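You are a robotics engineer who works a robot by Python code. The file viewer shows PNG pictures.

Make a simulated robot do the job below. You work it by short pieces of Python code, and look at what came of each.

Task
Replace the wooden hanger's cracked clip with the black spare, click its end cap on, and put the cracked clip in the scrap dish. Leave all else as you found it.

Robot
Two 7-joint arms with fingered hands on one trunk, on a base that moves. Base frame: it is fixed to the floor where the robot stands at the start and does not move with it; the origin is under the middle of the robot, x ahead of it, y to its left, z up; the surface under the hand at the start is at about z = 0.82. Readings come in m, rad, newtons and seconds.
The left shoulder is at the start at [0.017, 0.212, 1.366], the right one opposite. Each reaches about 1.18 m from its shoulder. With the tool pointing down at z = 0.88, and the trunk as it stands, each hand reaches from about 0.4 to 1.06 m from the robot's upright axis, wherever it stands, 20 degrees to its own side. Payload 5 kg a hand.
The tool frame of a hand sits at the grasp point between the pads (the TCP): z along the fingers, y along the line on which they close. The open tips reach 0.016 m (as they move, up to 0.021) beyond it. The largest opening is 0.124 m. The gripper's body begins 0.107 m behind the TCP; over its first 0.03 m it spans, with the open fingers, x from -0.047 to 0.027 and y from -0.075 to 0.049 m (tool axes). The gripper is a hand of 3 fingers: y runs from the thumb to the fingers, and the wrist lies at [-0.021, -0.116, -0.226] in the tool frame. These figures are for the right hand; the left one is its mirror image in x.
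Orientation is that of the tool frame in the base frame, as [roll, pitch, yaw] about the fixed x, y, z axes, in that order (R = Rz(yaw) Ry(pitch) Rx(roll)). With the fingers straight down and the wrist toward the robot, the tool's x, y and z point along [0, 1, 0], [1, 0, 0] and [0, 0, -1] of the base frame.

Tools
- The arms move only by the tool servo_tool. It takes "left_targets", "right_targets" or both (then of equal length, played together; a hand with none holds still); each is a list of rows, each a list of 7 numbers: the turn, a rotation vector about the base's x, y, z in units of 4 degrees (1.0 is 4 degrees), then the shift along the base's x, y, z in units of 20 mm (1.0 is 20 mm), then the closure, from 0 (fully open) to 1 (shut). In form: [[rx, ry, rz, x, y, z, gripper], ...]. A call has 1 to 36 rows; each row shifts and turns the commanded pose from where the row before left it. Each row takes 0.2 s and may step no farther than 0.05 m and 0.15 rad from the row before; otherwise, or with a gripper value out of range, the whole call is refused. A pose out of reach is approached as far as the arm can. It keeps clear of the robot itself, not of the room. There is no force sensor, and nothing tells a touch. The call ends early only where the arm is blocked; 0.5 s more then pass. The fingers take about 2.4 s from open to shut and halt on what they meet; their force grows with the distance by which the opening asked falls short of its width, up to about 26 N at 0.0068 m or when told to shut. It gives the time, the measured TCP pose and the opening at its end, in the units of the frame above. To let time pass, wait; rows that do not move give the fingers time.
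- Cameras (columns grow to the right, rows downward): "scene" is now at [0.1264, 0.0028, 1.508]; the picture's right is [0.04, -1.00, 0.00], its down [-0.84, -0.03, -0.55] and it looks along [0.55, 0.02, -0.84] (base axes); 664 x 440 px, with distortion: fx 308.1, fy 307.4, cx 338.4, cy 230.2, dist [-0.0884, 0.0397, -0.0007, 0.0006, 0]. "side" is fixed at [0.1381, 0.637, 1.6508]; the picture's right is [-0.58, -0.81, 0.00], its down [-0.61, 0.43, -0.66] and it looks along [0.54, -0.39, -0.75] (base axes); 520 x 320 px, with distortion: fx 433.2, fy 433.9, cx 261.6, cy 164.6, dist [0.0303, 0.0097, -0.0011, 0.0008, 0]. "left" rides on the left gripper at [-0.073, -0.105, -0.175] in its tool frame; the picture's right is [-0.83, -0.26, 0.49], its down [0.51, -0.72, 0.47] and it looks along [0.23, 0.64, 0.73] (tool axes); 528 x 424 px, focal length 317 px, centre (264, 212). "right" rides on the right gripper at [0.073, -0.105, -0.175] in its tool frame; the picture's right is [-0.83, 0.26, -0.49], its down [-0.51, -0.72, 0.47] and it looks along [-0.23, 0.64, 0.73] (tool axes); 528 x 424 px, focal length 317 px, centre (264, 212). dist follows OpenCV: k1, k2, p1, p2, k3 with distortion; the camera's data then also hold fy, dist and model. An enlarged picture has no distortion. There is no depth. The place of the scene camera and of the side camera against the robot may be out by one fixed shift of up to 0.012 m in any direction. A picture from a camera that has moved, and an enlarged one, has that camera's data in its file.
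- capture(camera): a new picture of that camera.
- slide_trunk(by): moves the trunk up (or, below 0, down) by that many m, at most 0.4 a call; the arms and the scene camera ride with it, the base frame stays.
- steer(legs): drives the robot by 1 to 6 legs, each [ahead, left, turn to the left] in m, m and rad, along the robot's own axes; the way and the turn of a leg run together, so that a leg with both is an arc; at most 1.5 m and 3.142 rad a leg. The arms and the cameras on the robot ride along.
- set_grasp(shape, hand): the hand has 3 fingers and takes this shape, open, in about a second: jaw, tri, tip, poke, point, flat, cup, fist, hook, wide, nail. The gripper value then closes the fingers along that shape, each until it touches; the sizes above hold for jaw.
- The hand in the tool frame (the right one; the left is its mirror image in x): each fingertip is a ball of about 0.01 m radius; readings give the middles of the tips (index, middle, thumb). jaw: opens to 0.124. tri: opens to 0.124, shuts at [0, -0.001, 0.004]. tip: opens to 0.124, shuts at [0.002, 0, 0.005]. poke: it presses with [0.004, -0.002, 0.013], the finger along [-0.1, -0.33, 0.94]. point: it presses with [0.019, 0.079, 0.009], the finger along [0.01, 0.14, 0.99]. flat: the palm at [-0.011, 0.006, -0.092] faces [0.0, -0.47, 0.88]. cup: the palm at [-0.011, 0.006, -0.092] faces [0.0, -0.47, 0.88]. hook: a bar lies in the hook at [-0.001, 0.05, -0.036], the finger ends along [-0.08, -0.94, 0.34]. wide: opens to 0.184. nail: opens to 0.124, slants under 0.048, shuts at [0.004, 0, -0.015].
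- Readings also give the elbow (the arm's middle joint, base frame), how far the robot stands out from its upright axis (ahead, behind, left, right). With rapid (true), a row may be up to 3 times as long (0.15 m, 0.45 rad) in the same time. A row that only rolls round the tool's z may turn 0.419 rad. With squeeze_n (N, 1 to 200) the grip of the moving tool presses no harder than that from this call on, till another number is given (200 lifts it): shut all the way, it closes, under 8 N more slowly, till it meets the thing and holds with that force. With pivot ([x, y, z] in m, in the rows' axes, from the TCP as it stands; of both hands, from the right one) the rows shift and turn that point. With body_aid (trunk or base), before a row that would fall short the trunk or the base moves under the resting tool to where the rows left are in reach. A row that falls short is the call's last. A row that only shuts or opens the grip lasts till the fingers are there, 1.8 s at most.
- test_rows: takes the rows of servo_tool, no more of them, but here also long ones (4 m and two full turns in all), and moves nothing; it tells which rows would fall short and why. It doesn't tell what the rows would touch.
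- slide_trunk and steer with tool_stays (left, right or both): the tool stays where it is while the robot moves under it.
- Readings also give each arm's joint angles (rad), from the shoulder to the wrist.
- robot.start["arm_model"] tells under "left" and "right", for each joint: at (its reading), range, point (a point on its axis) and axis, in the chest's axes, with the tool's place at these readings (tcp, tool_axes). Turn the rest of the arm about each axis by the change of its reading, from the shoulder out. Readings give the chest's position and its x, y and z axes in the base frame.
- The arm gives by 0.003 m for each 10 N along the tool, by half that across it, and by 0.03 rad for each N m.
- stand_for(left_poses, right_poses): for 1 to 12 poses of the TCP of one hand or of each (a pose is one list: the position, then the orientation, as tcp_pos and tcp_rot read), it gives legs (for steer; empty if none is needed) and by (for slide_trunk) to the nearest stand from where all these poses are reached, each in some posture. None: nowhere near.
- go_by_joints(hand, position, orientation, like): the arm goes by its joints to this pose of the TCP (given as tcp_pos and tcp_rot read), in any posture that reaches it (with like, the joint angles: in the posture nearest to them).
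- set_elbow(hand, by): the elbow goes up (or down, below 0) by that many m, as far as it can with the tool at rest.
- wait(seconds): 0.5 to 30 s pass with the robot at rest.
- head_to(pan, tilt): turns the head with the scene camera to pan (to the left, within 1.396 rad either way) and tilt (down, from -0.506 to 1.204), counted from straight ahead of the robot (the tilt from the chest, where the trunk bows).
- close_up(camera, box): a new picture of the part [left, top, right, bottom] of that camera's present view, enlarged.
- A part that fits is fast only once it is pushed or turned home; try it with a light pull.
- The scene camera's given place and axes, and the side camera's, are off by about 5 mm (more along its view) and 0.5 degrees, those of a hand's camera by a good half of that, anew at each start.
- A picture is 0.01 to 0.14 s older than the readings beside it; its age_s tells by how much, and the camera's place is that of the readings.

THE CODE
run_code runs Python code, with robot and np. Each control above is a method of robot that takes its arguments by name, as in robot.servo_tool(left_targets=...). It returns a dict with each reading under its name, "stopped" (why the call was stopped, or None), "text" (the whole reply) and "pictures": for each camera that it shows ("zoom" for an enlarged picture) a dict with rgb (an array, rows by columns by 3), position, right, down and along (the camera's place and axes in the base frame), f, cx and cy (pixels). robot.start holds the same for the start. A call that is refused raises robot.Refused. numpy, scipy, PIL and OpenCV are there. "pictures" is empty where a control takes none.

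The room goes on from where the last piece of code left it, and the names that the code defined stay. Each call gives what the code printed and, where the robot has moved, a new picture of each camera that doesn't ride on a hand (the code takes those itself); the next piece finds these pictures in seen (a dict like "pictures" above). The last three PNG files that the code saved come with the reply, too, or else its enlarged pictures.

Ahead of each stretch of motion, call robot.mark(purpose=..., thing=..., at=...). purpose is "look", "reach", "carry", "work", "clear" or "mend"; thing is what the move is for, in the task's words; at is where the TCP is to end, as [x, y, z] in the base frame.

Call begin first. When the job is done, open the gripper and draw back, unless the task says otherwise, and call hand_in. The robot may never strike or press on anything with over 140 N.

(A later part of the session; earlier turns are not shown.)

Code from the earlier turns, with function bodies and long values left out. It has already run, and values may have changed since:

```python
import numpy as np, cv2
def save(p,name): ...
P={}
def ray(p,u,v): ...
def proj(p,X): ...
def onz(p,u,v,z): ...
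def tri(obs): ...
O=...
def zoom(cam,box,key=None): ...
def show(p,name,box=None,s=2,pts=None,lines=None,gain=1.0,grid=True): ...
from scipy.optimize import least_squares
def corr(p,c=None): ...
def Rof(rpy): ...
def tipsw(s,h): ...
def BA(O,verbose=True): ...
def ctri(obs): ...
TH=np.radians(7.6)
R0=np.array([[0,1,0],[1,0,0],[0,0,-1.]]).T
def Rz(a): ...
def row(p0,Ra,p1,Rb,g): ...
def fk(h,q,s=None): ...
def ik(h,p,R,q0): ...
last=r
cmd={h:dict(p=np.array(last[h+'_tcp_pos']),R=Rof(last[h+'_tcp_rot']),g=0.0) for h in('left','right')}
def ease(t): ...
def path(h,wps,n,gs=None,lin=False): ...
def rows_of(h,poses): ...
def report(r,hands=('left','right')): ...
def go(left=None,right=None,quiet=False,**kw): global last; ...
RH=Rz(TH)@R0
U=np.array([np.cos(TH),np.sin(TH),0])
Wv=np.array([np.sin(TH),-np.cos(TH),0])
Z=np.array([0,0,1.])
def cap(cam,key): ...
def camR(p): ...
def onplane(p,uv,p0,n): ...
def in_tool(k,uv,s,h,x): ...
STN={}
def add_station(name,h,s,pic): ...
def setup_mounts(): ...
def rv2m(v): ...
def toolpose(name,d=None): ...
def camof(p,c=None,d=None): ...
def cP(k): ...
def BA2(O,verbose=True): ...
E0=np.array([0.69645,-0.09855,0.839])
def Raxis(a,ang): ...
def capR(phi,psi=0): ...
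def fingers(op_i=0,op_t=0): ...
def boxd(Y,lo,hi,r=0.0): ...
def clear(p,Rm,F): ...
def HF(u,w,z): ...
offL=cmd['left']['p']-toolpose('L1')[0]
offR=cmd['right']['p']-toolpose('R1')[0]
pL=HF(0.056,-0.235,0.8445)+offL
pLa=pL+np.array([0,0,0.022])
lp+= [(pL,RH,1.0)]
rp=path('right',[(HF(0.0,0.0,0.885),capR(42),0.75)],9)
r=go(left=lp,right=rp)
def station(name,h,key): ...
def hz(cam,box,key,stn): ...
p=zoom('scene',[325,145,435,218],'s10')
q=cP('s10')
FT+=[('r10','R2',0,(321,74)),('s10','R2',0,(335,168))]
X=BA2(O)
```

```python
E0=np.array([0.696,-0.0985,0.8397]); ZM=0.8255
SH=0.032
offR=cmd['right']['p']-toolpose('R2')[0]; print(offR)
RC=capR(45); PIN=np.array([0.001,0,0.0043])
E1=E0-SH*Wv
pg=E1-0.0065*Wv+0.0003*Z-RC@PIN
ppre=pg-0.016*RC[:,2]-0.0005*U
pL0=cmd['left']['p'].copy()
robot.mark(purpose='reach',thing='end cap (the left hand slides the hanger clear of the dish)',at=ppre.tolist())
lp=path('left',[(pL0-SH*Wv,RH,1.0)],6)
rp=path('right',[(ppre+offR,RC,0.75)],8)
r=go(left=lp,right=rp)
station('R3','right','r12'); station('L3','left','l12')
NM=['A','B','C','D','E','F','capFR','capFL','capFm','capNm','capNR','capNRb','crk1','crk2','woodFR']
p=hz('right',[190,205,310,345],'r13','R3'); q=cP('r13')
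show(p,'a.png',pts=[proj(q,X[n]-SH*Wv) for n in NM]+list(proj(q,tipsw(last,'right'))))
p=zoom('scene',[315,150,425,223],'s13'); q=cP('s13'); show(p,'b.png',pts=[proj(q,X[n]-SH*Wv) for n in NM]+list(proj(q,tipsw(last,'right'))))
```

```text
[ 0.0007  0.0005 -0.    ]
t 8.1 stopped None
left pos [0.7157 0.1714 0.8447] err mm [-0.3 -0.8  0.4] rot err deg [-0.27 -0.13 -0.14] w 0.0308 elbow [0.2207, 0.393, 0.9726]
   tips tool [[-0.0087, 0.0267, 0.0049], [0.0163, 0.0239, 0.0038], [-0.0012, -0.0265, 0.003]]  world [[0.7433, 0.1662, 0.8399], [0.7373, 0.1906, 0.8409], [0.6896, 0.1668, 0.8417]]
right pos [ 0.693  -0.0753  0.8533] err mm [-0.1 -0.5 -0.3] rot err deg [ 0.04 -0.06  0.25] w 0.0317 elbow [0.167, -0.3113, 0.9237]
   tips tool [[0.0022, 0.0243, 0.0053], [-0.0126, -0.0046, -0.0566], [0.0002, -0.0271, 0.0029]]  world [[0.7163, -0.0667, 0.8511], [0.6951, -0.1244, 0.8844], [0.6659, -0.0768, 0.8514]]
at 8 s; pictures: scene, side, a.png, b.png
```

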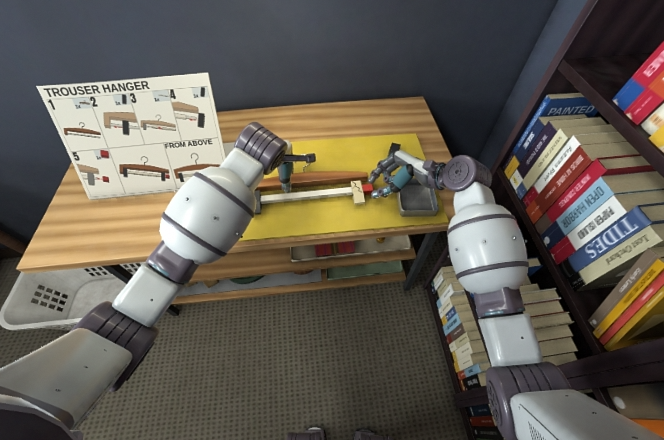

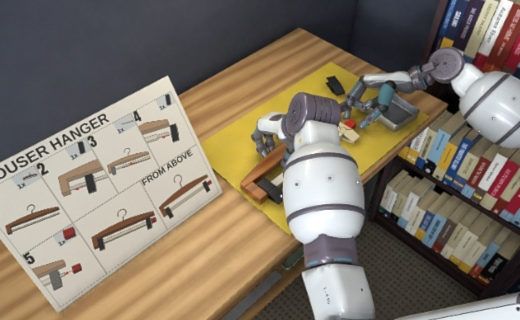

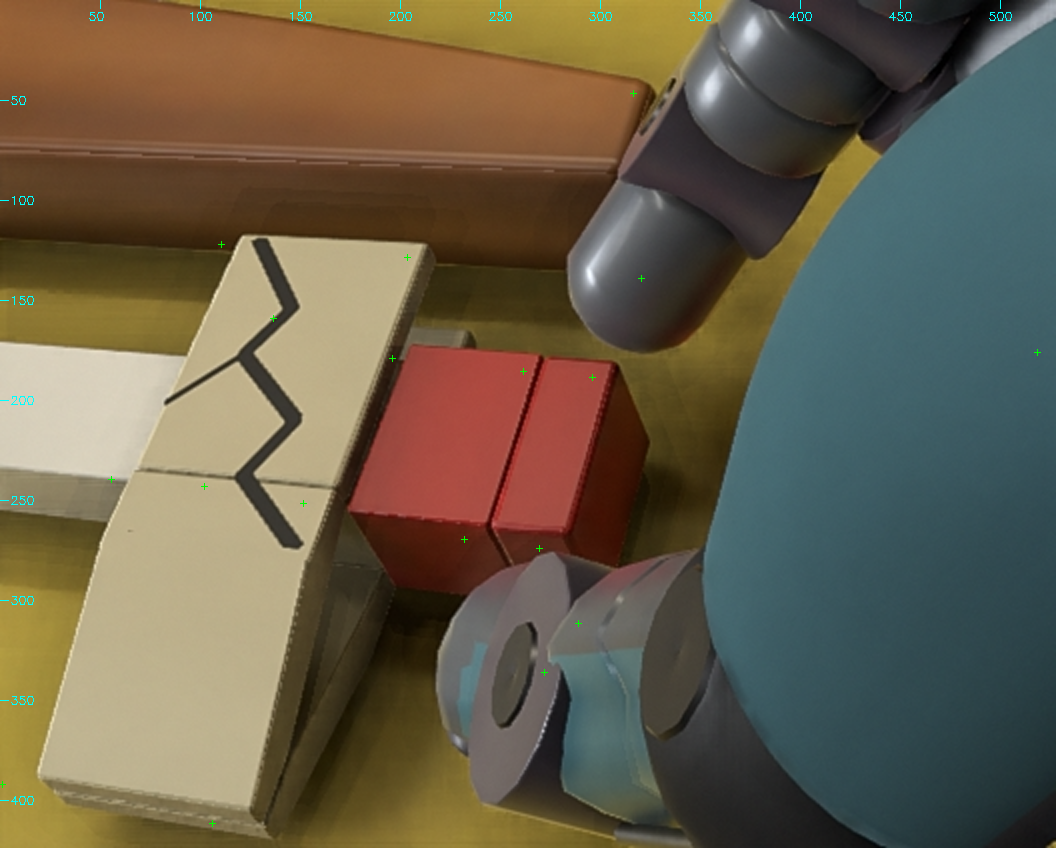

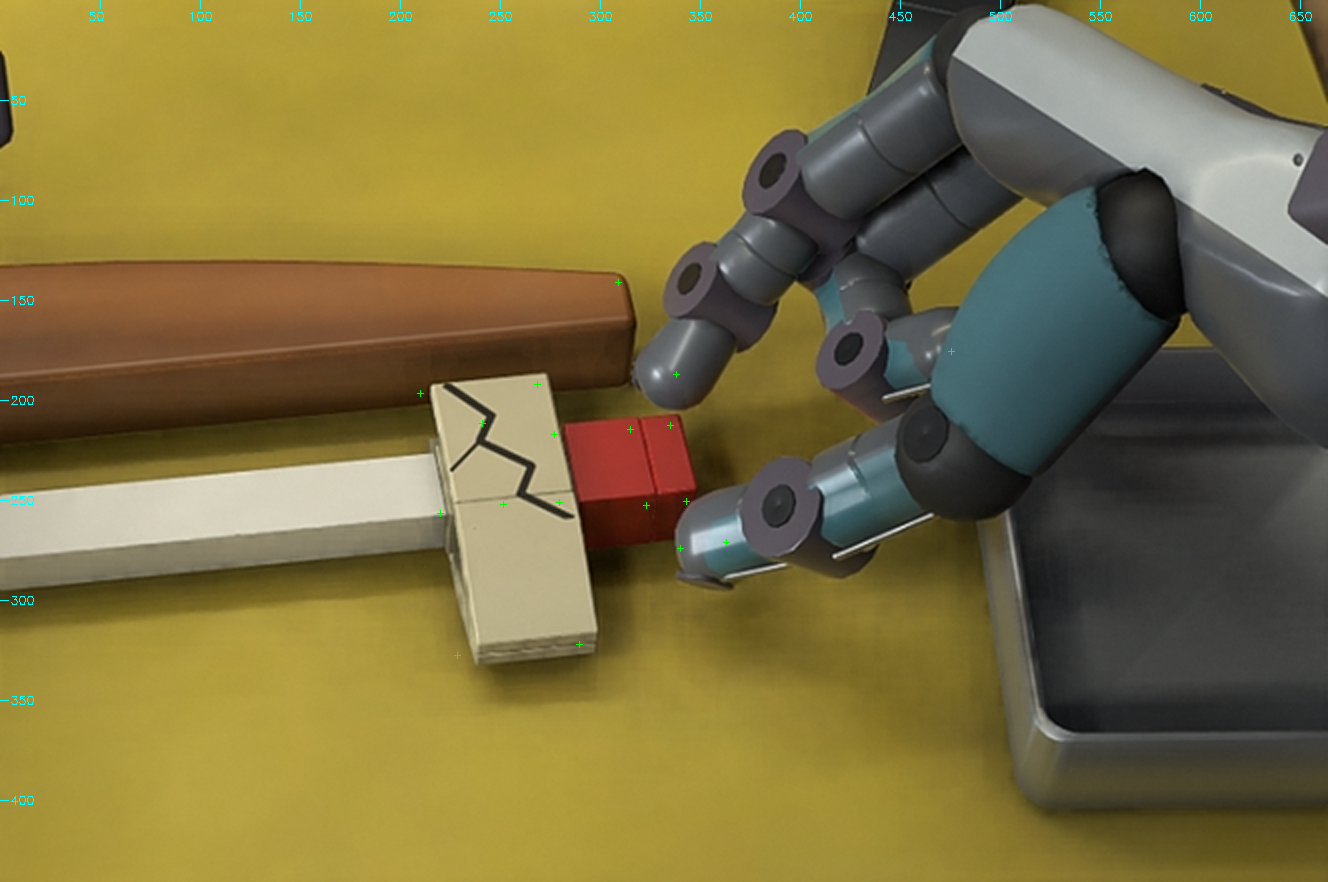

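```python
def fit(model,obs,c0,T0=None,sig_t=(0.01,0.01,0.002),sig_r=(0.01,0.01,0.1),free_stn=None,verbose=True,R0=np.eye(3)):
    """rigid move of model about centre c0. obs: {pic:{name:uv}}"""
    T0=np.zeros(3) if T0 is None else T0
    def res(x,ret=False):
        Rm=rv2m(x[3:6])@R0; r=[];det={}
        for k,o in obs.items():
            q=camof(P[k],None,x[6:12] if P[k].get('stn')==free_stn and free_stn else None)
            for n,uv in o.items():
                Y=c0+T0+x[:3]+Rm@(model[n]-c0); e=proj(q,Y)-uv; det[k,n]=np.round(e,1).tolist()
                r+=list(e/(0.8+0.0002*q['f']/np.linalg.norm(Y-q['position'])))
        r+=list(x[:3]/sig_t)+list(x[3:6]/sig_r)+list(x[6:9]/0.0006)+list(x[9:]/0.0015)
        return det if ret else np.array(r)
    s=least_squares(res,np.zeros(12),loss='soft_l1',x_scale=0.001)
    if free_stn: STN[free_stn]['d']=s.x[6:12]
    if verbose: print('centre',c0+T0+s.x[:3],'rot deg',np.degrees(s.x[3:6]),'stn',s.x[6:12]); print(res(s.x,True))
    return c0+T0+s.x[:3],rv2m(s.x[3:6])@R0
ob={'r13':dict(A=(121,117),B=(215,122),C=(68,234.5),D=(167,244),E=(126,403),F=(19,387),capFR=(307,181),capFL=(205,173),capFm=(272,178),capNm=(246,262),capNR=(285,266),crk1=(149,153),crk2=(118,238)),
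's13':dict(A=(215.5,192),B=(273.5,186.5),D=(285,245),E=(298.5,316),F=(237,322),capFR=(340,207),capFL=(282,212),capFm=(320,209),capNR=(348,244),capNm=(326.5,247),crk1=(247,207),crk2=(258,247),woodFR=(313,137))}
E1,Rh=fit(X,ob,E0,T0=-SH*Wv,free_stn='R3')
print(toolpose('R3')[0],cmd['right']['p'])
p=zoom('scene',[240,145,350,218],'s14'); q=cP('s14')
Th=lambda Y:E1+Rh@(Y-E0)
L=[(proj(q,Th(HF(u,-0.31,z))),proj(q,Th(HF(u,-0.06,z)))) for u,z in [(0.0095,0.8457),(-0.0095,0.8457)]]
show(p,'a.png',pts=[proj(q,Th(X[n])) for n in ['hooktip','hookbend']],lines=L)
q=cP('r12');L=[(proj(q,Th(HF(u,-0.31,z))),proj(q,Th(HF(u,-0.06,z)))) for u,z in [(0.0095,0.8457),(-0.0095,0.8457)]]
show(P['r12'],'b.png',pts=[proj(q,Th(X[n])) for n in ['hooktip','hookbend']],lines=L)
```

```text
centre [ 0.6955 -0.0695  0.8394] rot deg [ 0.2113 -0.0318  0.983 ] stn [ 0.0005 -0.0006  0.0003  0.      0.0002 -0.0001]
{('r13', 'A'): [-0.3, 0.6], ('r13', 'B'): [-0.6, 0.8], ('r13', 'C'): [1.1, -0.0], ('r13', 'D'): [-0.5, 0.5], ('r13', 'E'): [-1.4, 1.0], ('r13', 'F'): [-0.8, -0.5], ('r13', 'capFR'): [2.1, -0.6], ('r13', 'capFL'): [3.1, -0.5], ('r13', 'capFm'): [2.1, 0.1], ('r13', 'capNm'): [1.3, -0.6], ('r13', 'capNR'): [0.1, -1.1], ('r13', 'crk1'): [-0.9, 0.4], ('r13', 'crk2'): [-1.6, -0.8], ('s13', 'A'): [-0.4, 0.2], ('s13', 'B'): [-0.3, 0.4], ('s13', 'D'): [0.6, 0.9], ('s13', 'E'): [-1.6, 0.4], ('s13', 'F'): [-0.8, 0.7], ('s13', 'capFR'): [-0.3, -0.2], ('s13', 'capFL'): [0.3, -0.0], ('s13', 'capFm'): [0.3, -0.2], ('s13', 'capNR'): [0.9, 0.3], ('s13', 'capNm'): [2.4, -0.4], ('s13', 'crk1'): [-0.6, -0.0], ('s13', 'crk2'): [-0.3, 0.1], ('s13', 'woodFR'): [-0.4, -1.2]}
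[ 0.6937 -0.076   0.854 ] [ 0.6931 -0.0748  0.8536]
at 8 s; pictures: a.png, b.png
```

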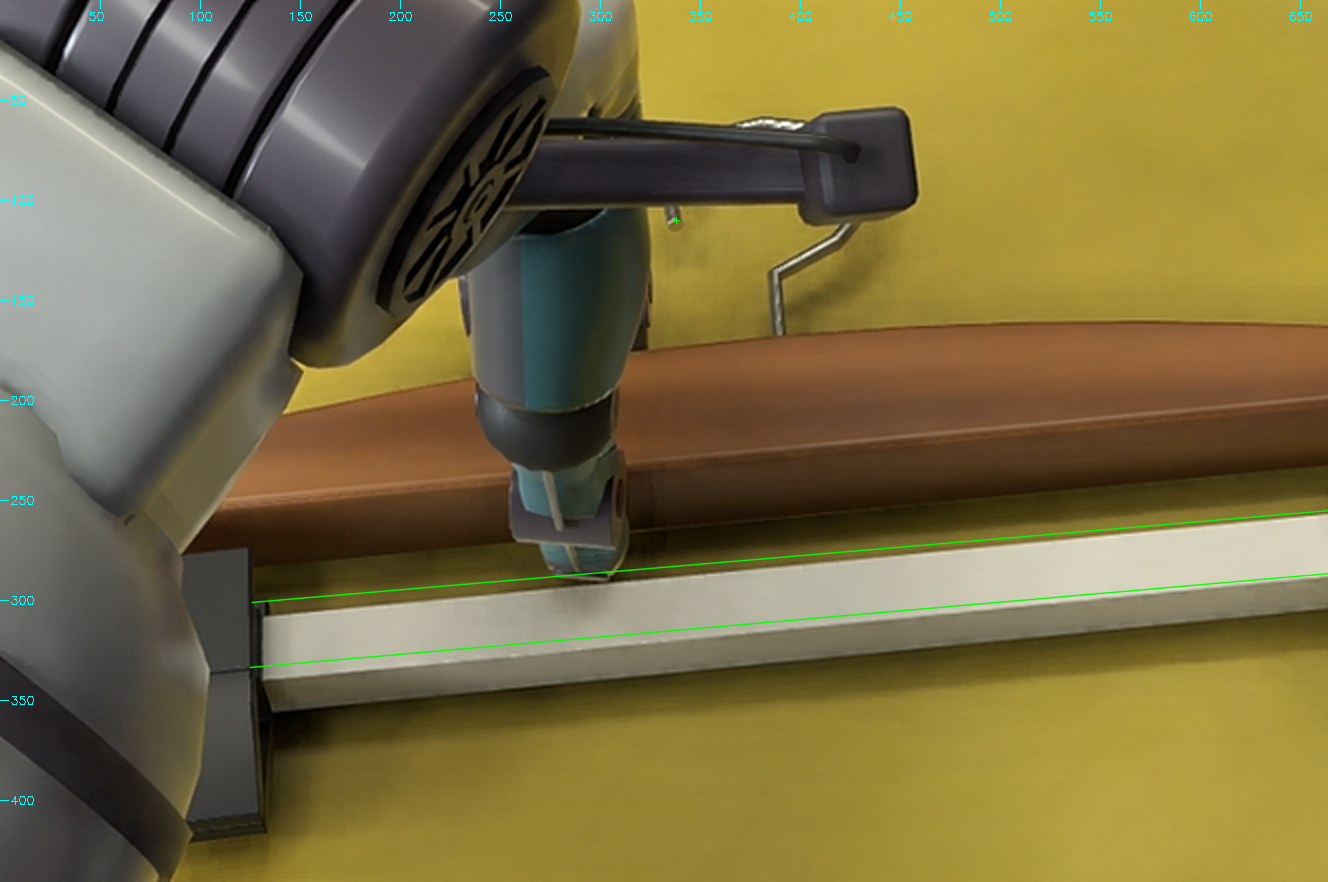

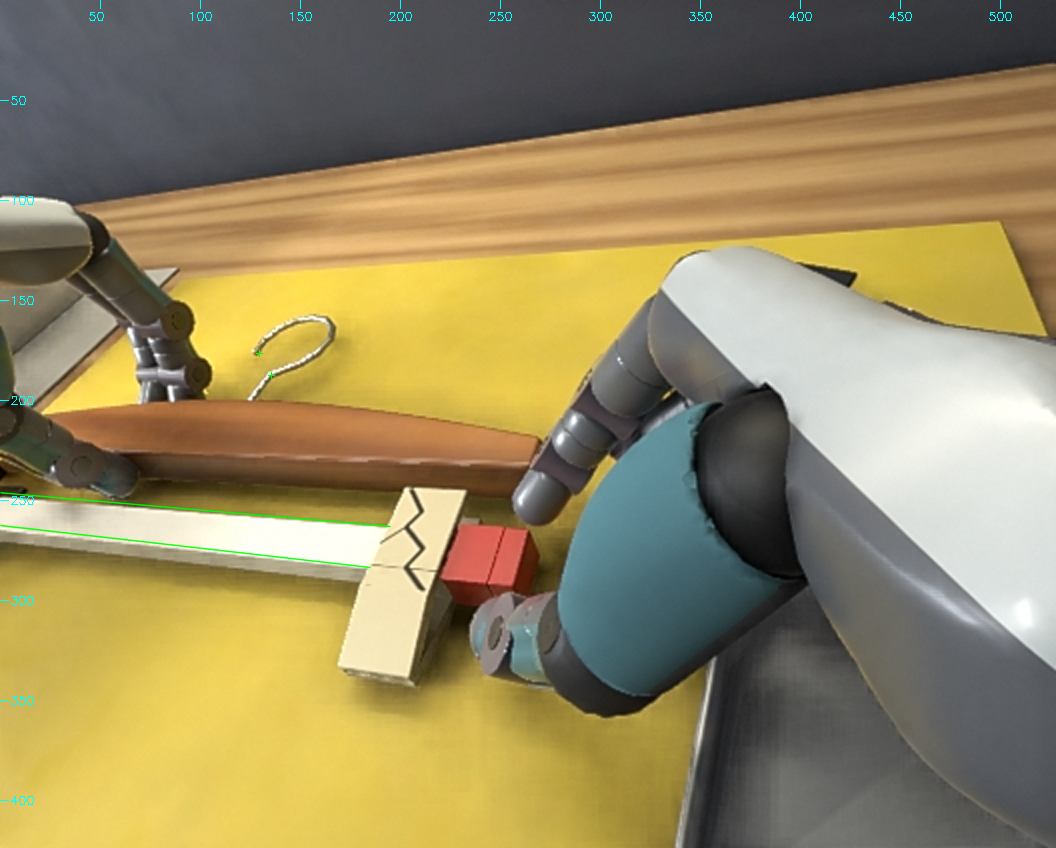

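```python
a=onz(cP('s14'),130,248.5,0.8515);b=onz(cP('s13'),305,159.5,0.8515);print(np.degrees(np.arctan2((b-a)[0],-(b-a)[1])))
a=onz(cP('s14'),132,308,0.8457);b=onz(cP('s13'),215,226.5,0.8457);print(np.degrees(np.arctan2((b-a)[0],-(b-a)[1])))
TH0=TH;U0=U.copy();W0=Wv.copy();RH0=RH.copy()
def set_heading(deg):
    global TH,U,Wv,RH
    TH=np.radians(deg);U=np.array([np.cos(TH),np.sin(TH),0]);Wv=np.array([np.sin(TH),-np.cos(TH),0]);RH=Rz(TH)@R0
set_heading(8.9)
RC=capR(45)
offR=cmd['right']['p']-toolpose('R3')[0]
pg=E1-0.0065*Wv+0.0003*Z-RC@PIN
print(pg,offR,(pg-toolpose('R3')[0])@np.array([U,Wv,Z]).T)
robot.mark(purpose='reach',thing='end cap',at=pg.tolist())
rp=path('right',[(pg+offR-0.0003*U,RC,0.75)],5)
r=go(right=rp)
station('R4','right','r15')
p=hz('right',[190,205,310,345],'r16','R4'); q=cP('r16'); Th=lambda Y:E1+Rh@(Y-E0)
show(p,'a.png',pts=[proj(q,Th(X[n])) for n in NM]+list(proj(q,tipsw(last,'right'))))
p=zoom('scene',[315,150,425,223],'s16'); q=cP('s16'); show(p,'b.png',pts=[proj(q,Th(X[n])) for n in NM]+list(proj(q,tipsw(last,'right'))))
```

```text
9.11762502659317
9.144812380981469
[ 0.6951 -0.0668  0.842 ] [-0.0006  0.0012 -0.0004] [ 0.0029 -0.0089 -0.012 ]
t 9.5 stopped None
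left pos [0.7156 0.1713 0.8448] err mm [-0.4 -0.9  0.5] rot err deg [-0.27 -0.13 -0.08] w 0.0304 elbow [0.2232, 0.3935, 0.973]
   tips tool [[-0.0087, 0.0267, 0.0049], [0.0163, 0.0239, 0.0038], [-0.0012, -0.0265, 0.003]]  world [[0.7432, 0.1661, 0.84], [0.7372, 0.1906, 0.841], [0.6895, 0.1666, 0.8418]]
right pos [ 0.6933 -0.068   0.8435] err mm [-0.9 -2.3  1.9] rot err deg [ 0.16 -0.08 -0.06] w 0.0332 elbow [0.17, -0.3048, 0.9203]
   tips tool [[0.0019, 0.024, 0.0051], [-0.0126, -0.0046, -0.0566], [0.0013, -0.0273, 0.0029]]  world [[0.7163, -0.0594, 0.8413], [0.6962, -0.1171, 0.8745], [0.6659, -0.0693, 0.8423]]
at 9 s; pictures: scene, side, a.png, b.png
```

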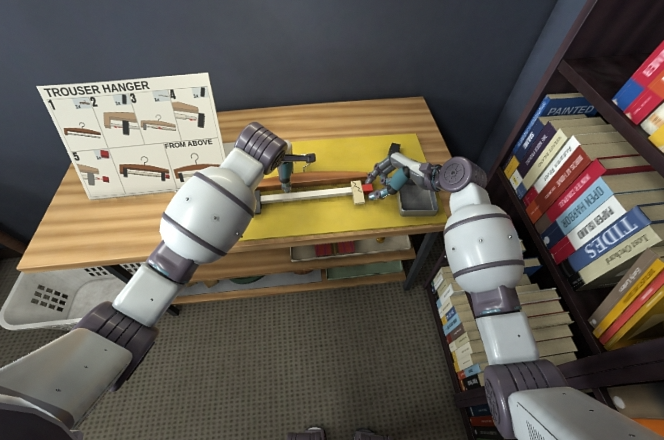

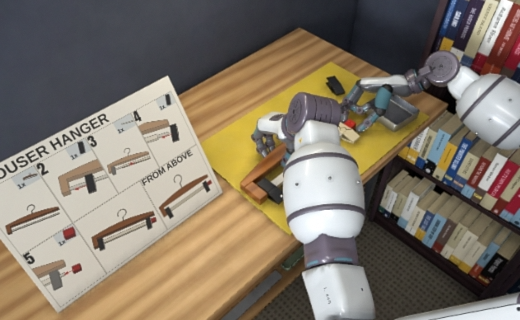

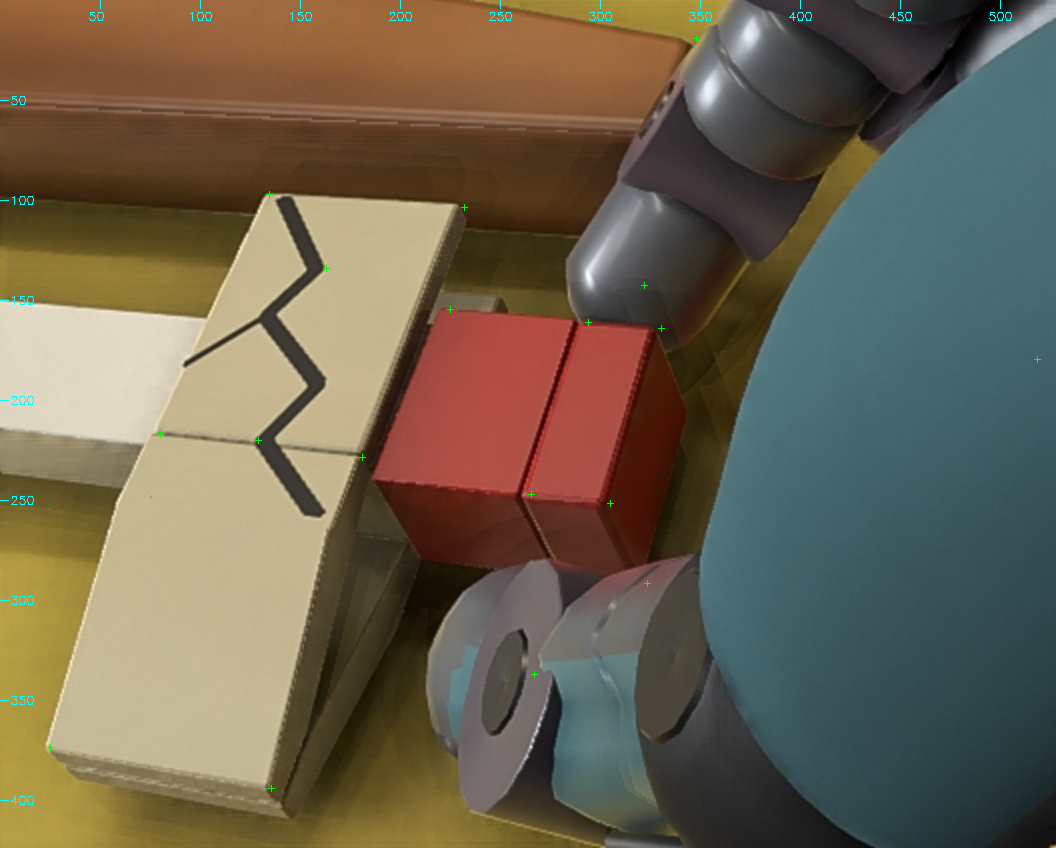

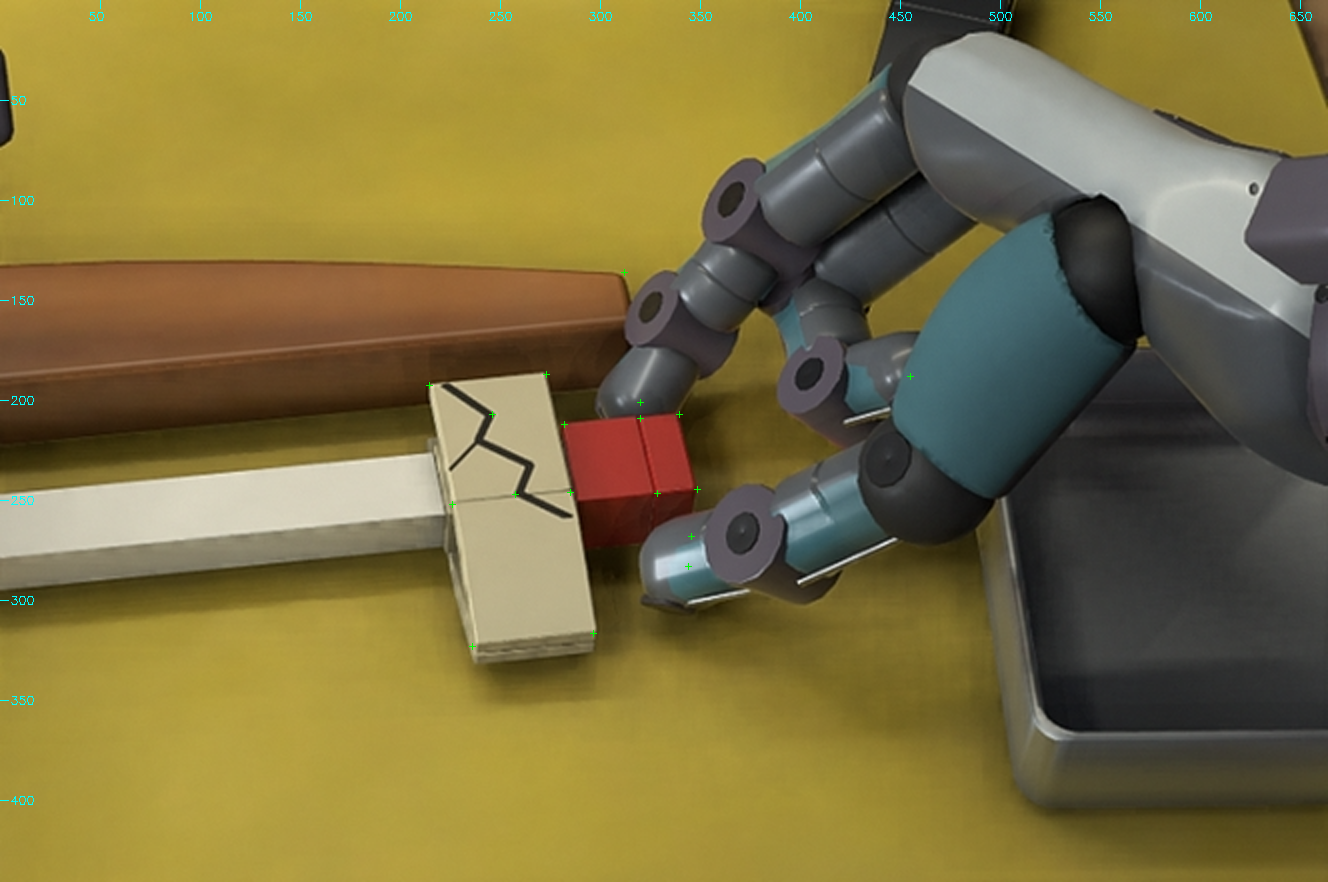

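```python
ob={'r16':dict(A=(132.5,97),B=(229.5,102),C=(76,217),D=(181,227),E=(138,394),F=(23,374),capFR=(327,164),capFL=(220,155),capFm=(289,160),capNm=(262,247),capNR=(302,251),crk1=(162,134),crk2=(129,220)),
's16':dict(A=(215,192),B=(273,186.5),D=(284.5,245),E=(298,316),F=(236.5,322),capFR=(339,207),capFL=(281.5,212),capFm=(319,209),capNR=(347,244),capNm=(326,247),crk1=(246.5,207),crk2=(257.5,247),woodFR=(312,137))}
E1,Rh=fit(X,ob,E0,T0=E1-E0,free_stn='R4')
pt,Rt=toolpose('R4');print(pt,cmd['right']['p'])
print((pt+STN['R4']['tips']@Rt.T-E1)@np.array([U,Wv,Z]).T)
```

```text
centre [ 0.6957 -0.0695  0.8393] rot deg [ 0.2919 -0.026   1.1769] stn [ 0.0001 -0.0006  0.      0.      0.0002 -0.0002]
{('r16', 'A'): [-0.3, 0.2], ('r16', 'B'): [-0.0, 1.1], ('r16', 'C'): [1.6, -0.2], ('r16', 'D'): [-2.2, 1.1], ('r16', 'E'): [-4.3, -0.5], ('r16', 'F'): [0.1, -0.3], ('r16', 'capFR'): [1.2, -0.7], ('r16', 'capFL'): [2.6, -0.7], ('r16', 'capFm'): [2.5, 0.7], ('r16', 'capNm'): [1.1, -0.4], ('r16', 'capNR'): [0.8, -0.4], ('r16', 'crk1'): [-1.7, 0.0], ('r16', 'crk2'): [-2.4, 0.1], ('s16', 'A'): [-0.7, 0.3], ('s16', 'B'): [-0.6, 0.4], ('s16', 'D'): [0.6, 0.8], ('s16', 'E'): [-1.4, 0.2], ('s16', 'F'): [-0.5, 0.6], ('s16', 'capFR'): [-0.1, -0.4], ('s16', 'capFL'): [0.1, -0.1], ('s16', 'capFm'): [0.5, -0.3], ('s16', 'capNR'): [1.3, 0.2], ('s16', 'capNm'): [2.3, -0.6], ('s16', 'crk1'): [-0.8, 0.0], ('s16', 'crk2'): [-0.3, 0.0], ('s16', 'woodFR'): [-0.5, -1.2]}
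[ 0.694  -0.0686  0.8442] [ 0.6942 -0.0657  0.8416]
[[ 0.0225 -0.0061  0.0027]
 [-0.0062  0.0479  0.036 ]
 [-0.0288 -0.0041  0.0038]]
at 9 s; pictures: none, as the robot has not moved
```

```python
set_heading(9.1)
c=cmd['right']; piv=c['p']+c['R']@np.array([0.002,0.024,0.005])
dR=Raxis(Z,-3.3)@Raxis(Wv,1.5)
Rn=dR@c['R']; pn=piv+dR@(c['p']-piv)-0.0018*c['R'][:,2]
print((pn+Rn@np.array([0,-0.0215,0.0036])-E1)@np.array([U,Wv,Z]).T,(pn+Rn@np.array([0.002,0.0215,0.005])-E1)@np.array([U,Wv,Z]).T)
robot.mark(purpose='reach',thing='end cap',at=pn.tolist())
rp=path('right',[(pn,Rn,0.75)],2)+[(pn+0.0006*U,Rn,0.79),(pn+0.0012*U,Rn,0.83),(pn+0.0012*U,Rn,1.0)]
r=go(right=rp)
station('R5','right','r17')
p=hz('right',[190,205,310,345],'r18','R5'); q=cP('r18')
show(p,'a.png',pts=[proj(q,Th(X[n])) for n in NM]+list(proj(q,tipsw(last,'right'))))
p=zoom('scene',[315,150,425,223],'s18'); q=cP('s18'); show(p,'b.png',pts=[proj(q,Th(X[n])) for n in NM]+list(proj(q,tipsw(last,'right'))))
```

```text
[-0.0223 -0.008  -0.0001] [ 0.0207 -0.0077  0.0015]
t 11.5 stopped None
left pos [0.7156 0.1716 0.8448] err mm [-0.4 -0.6  0.5] rot err deg [-0.17 -0.06 -0.03] w 0.0304 elbow [0.2209, 0.3936, 0.9722]
   tips tool [[-0.0087, 0.0267, 0.0049], [0.0157, 0.0238, 0.0052], [-0.0003, -0.0265, 0.003]]  world [[0.7432, 0.1665, 0.8399], [0.7371, 0.1903, 0.8396], [0.6894, 0.1678, 0.8418]]
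right pos [ 0.6948 -0.0643  0.8431] err mm [-0.3  1.1  0.8] rot err deg [0.01 0.3  0.2 ] w 0.0217 elbow [0.1601, -0.313, 0.921]
   tips tool [[0.0014, 0.017, 0.0038], [-0.0129, -0.0057, -0.0694], [0.0018, -0.0198, 0.0026]]  world [[0.7114, -0.0589, 0.8418], [0.6942, -0.1229, 0.8829], [0.6748, -0.0632, 0.8421]]
at 11 s; pictures: scene, side, a.png, b.png
```

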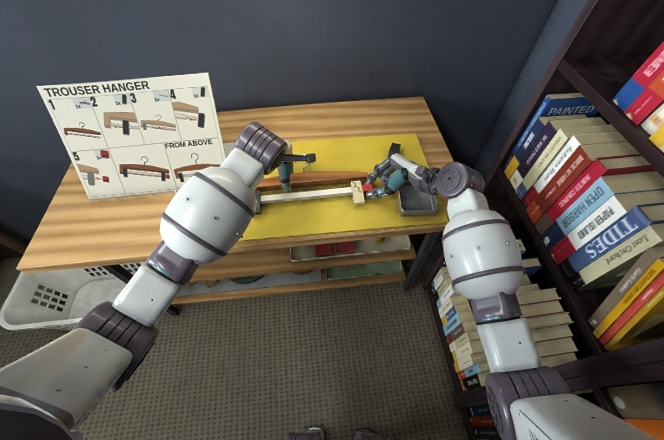

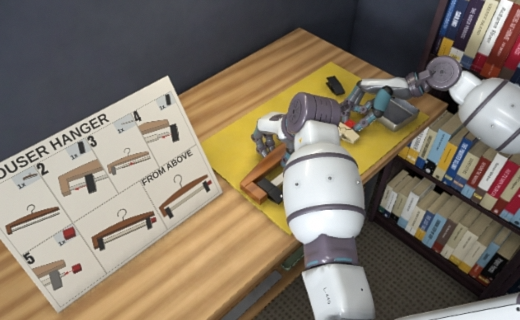

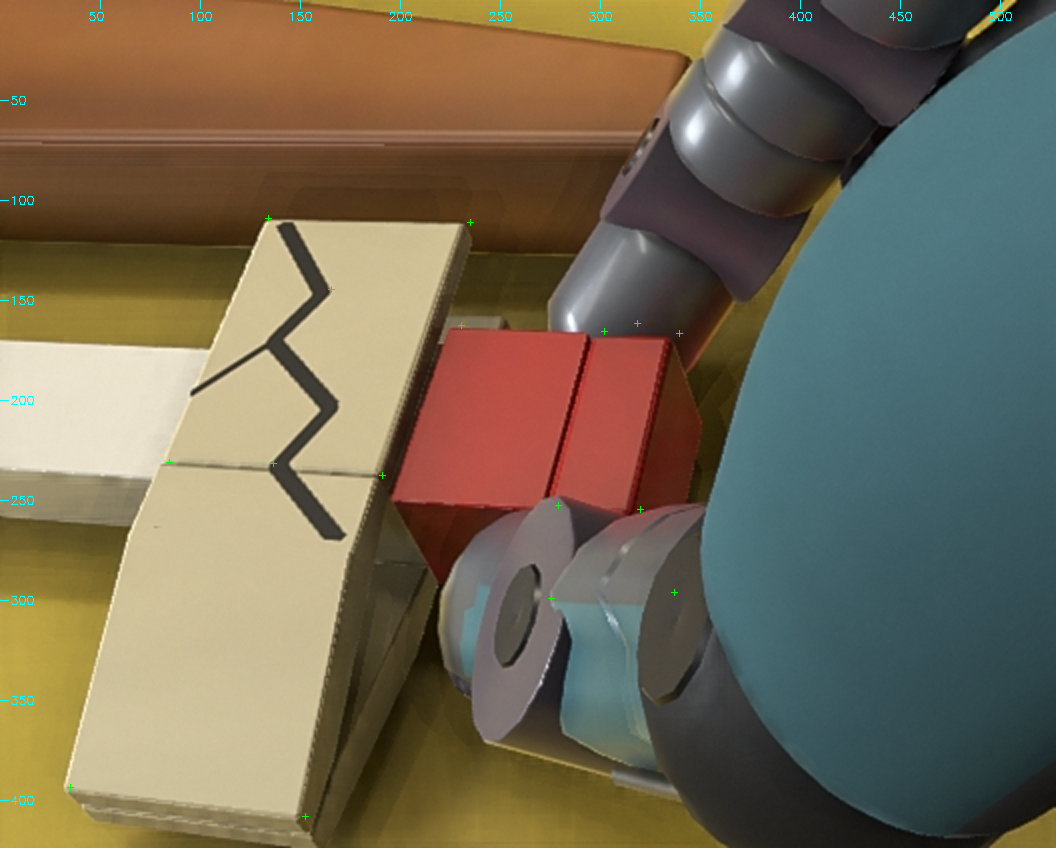

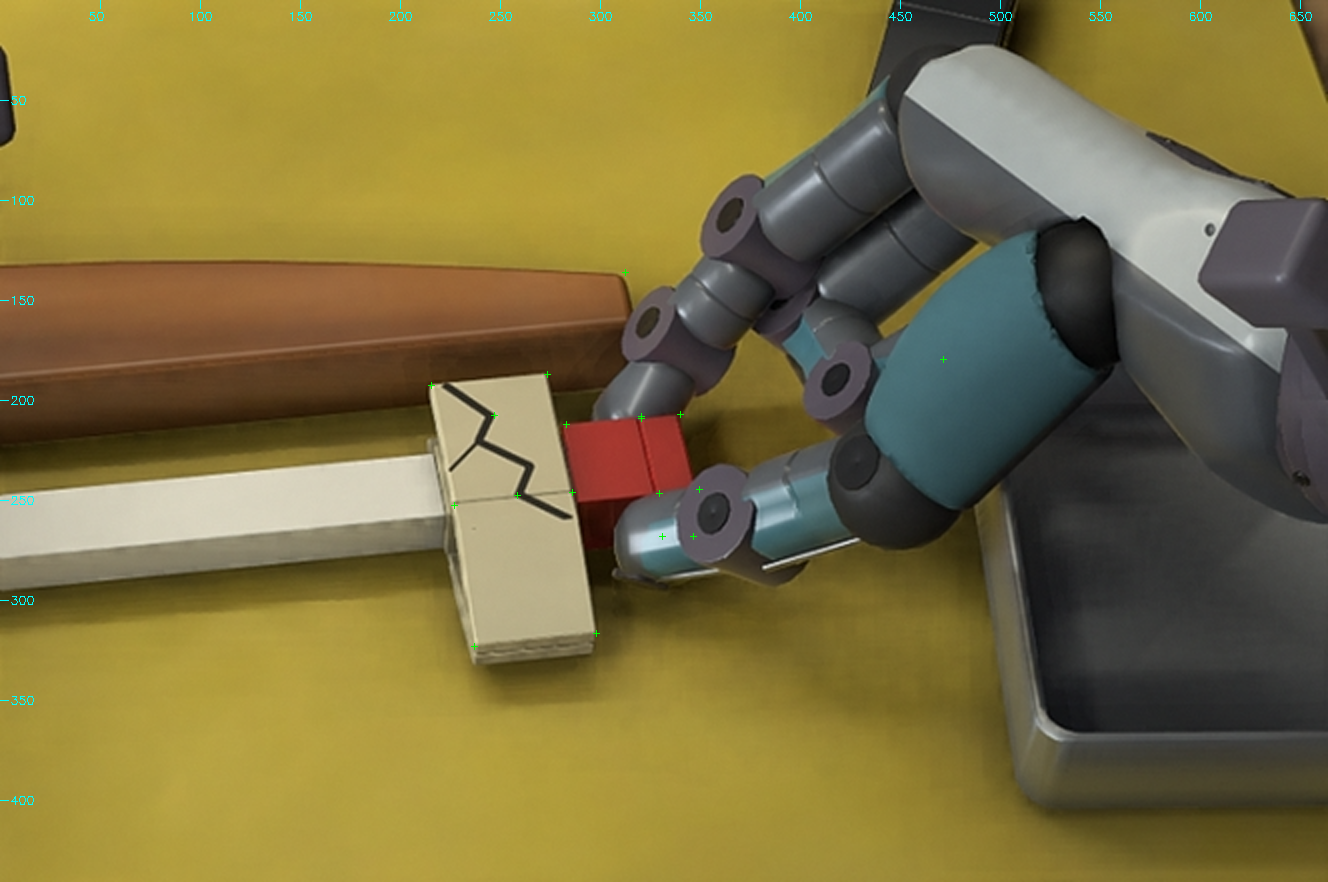

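```python
capgrip=dict(cmd['right']); 
robot.mark(purpose='work',thing='end cap',at=(capgrip['p']+0.026*Wv).tolist())
r=go(right=path('right',[(capgrip['p']+0.005*Wv,capgrip['R'],1.0)],3,lin=True))
station('R6','right','r19')
p=hz('right',[190,205,310,345],'r20','R6'); q=cP('r20')
show(p,'a.png',pts=[proj(q,Th(X[n])) for n in NM]+list(proj(q,tipsw(last,'right'))))
p=zoom('scene',[315,150,425,223],'s20'); q=cP('s20'); show(p,'b.png',pts=[proj(q,Th(X[n])) for n in NM]+list(proj(q,tipsw(last,'right'))))
```

```text
t 12.4 stopped None
left pos [0.7157 0.1714 0.8448] err mm [-0.3 -0.8  0.5] rot err deg [-0.17 -0.06 -0.03] w 0.0304 elbow [0.2233, 0.3908, 0.974]
   tips tool [[-0.0087, 0.0267, 0.0049], [0.0157, 0.0238, 0.0052], [-0.0002, -0.0258, 0.0031]]  world [[0.7433, 0.1663, 0.8399], [0.7372, 0.1901, 0.8396], [0.6902, 0.1678, 0.8417]]
right pos [ 0.6958 -0.0654  0.8436] err mm [-0.1  4.9  1.3] rot err deg [0.14 0.16 0.33] w 0.0205 elbow [0.1634, -0.3156, 0.92]
   tips tool [[0.0014, 0.017, 0.0038], [-0.0131, -0.0038, -0.0712], [0.0018, -0.0198, 0.0026]]  world [[0.7124, -0.06, 0.8423], [0.6972, -0.1253, 0.8844], [0.6758, -0.0643, 0.8426]]
at 12 s; pictures: scene, side, a.png, b.png
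```

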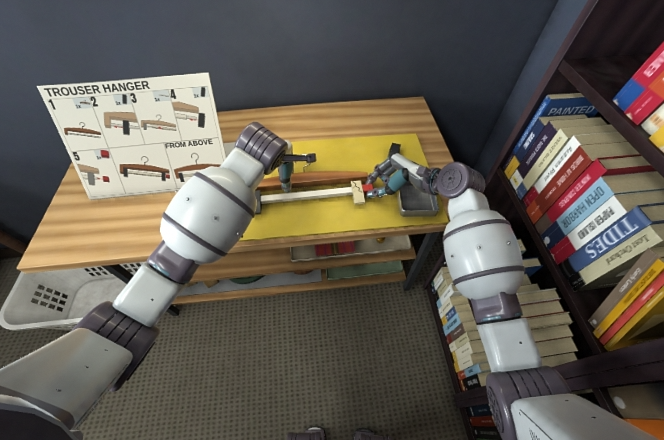

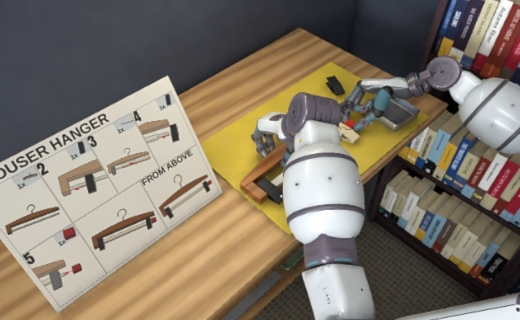

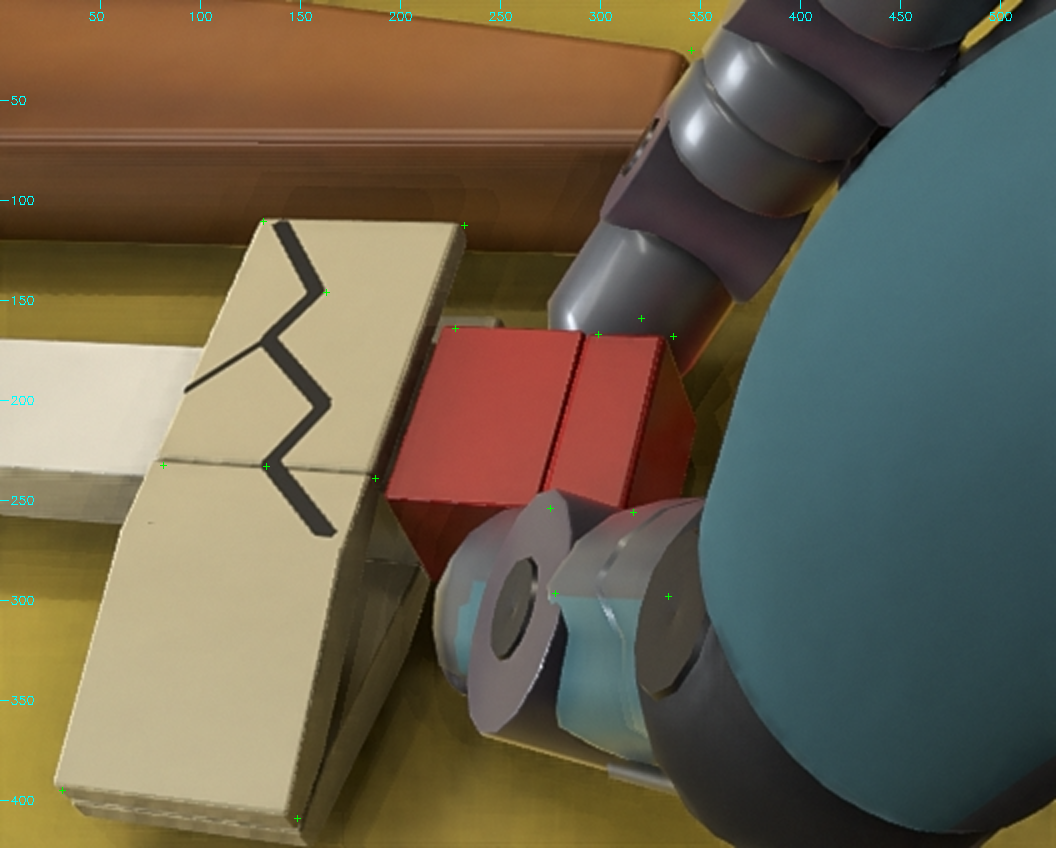

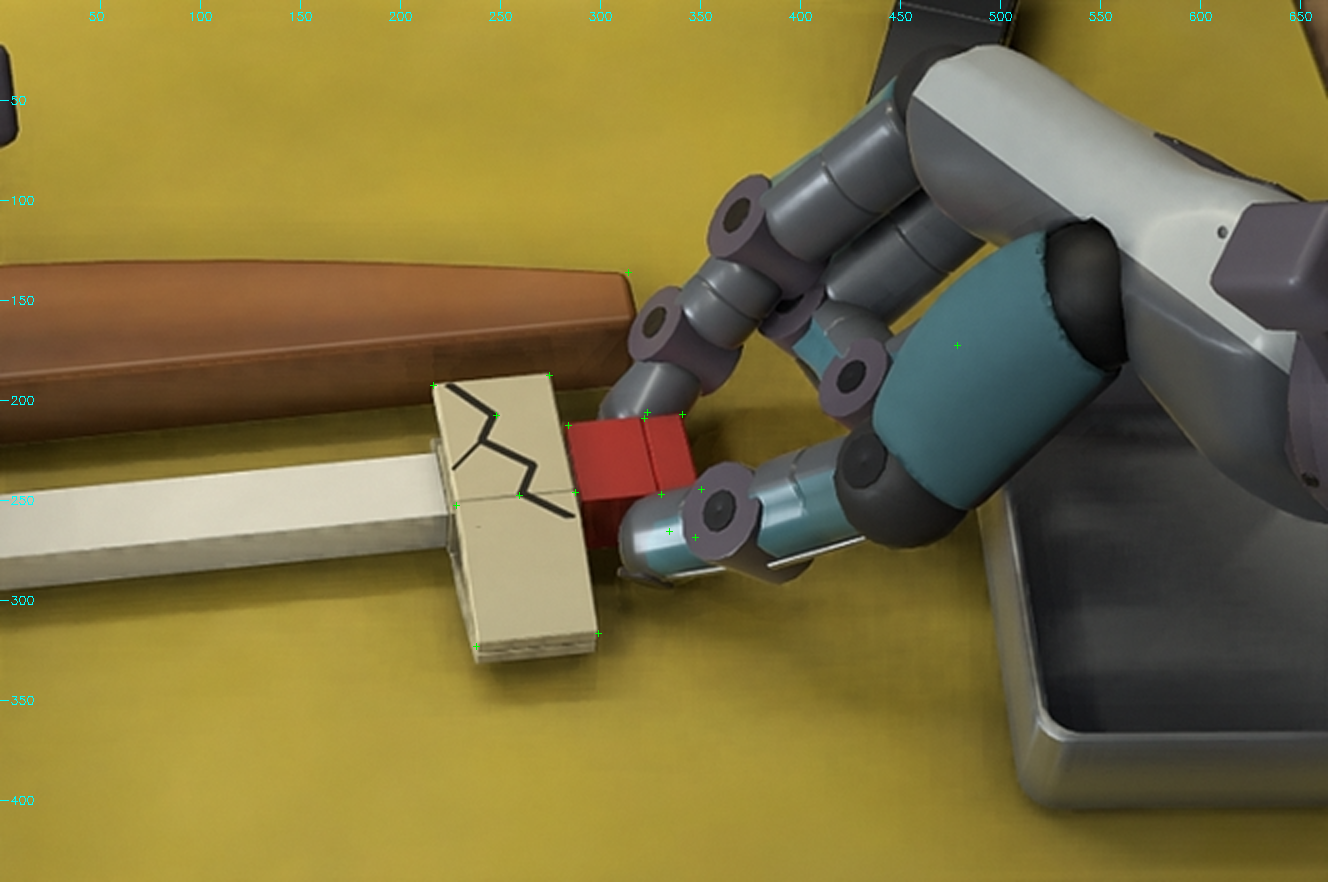

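```python
r=go(right=path('right',[(capgrip['p']+0.014*Wv,capgrip['R'],1.0)],5,lin=True))
station('R7','right','r21')
p=hz('right',[190,205,310,345],'r22','R7'); q=cP('r22')
show(p,'a.png',pts=[proj(q,Th(X[n])) for n in NM]+list(proj(q,tipsw(last,'right'))))
p=zoom('scene',[315,150,425,223],'s22'); q=cP('s22'); show(p,'b.png',pts=[proj(q,Th(X[n])) for n in NM]+list(proj(q,tipsw(last,'right'))))
```

```text
t 13.7 stopped None
left pos [0.7156 0.1715 0.8448] err mm [-0.4 -0.7  0.5] rot err deg [-0.17 -0.06 -0.03] w 0.0304 elbow [0.2233, 0.3908, 0.974]
   tips tool [[-0.0087, 0.0267, 0.0049], [0.0157, 0.0238, 0.0052], [-0.0002, -0.0258, 0.0031]]  world [[0.7432, 0.1664, 0.8399], [0.7371, 0.1902, 0.8396], [0.6901, 0.1679, 0.8417]]
right pos [ 0.6965 -0.0764  0.8431] err mm [-0.8  2.8  0.8] rot err deg [0.2  0.16 0.16] w 0.0208 elbow [0.1618, -0.3185, 0.9233]
   tips tool [[0.0022, 0.0176, 0.0044], [-0.0135, -0.003, -0.0705], [0.003, -0.0208, 0.0038]]  world [[0.7136, -0.07, 0.842], [0.6985, -0.136, 0.8831], [0.6753, -0.0737, 0.8421]]
at 14 s; pictures: scene, side, a.png, b.png
```

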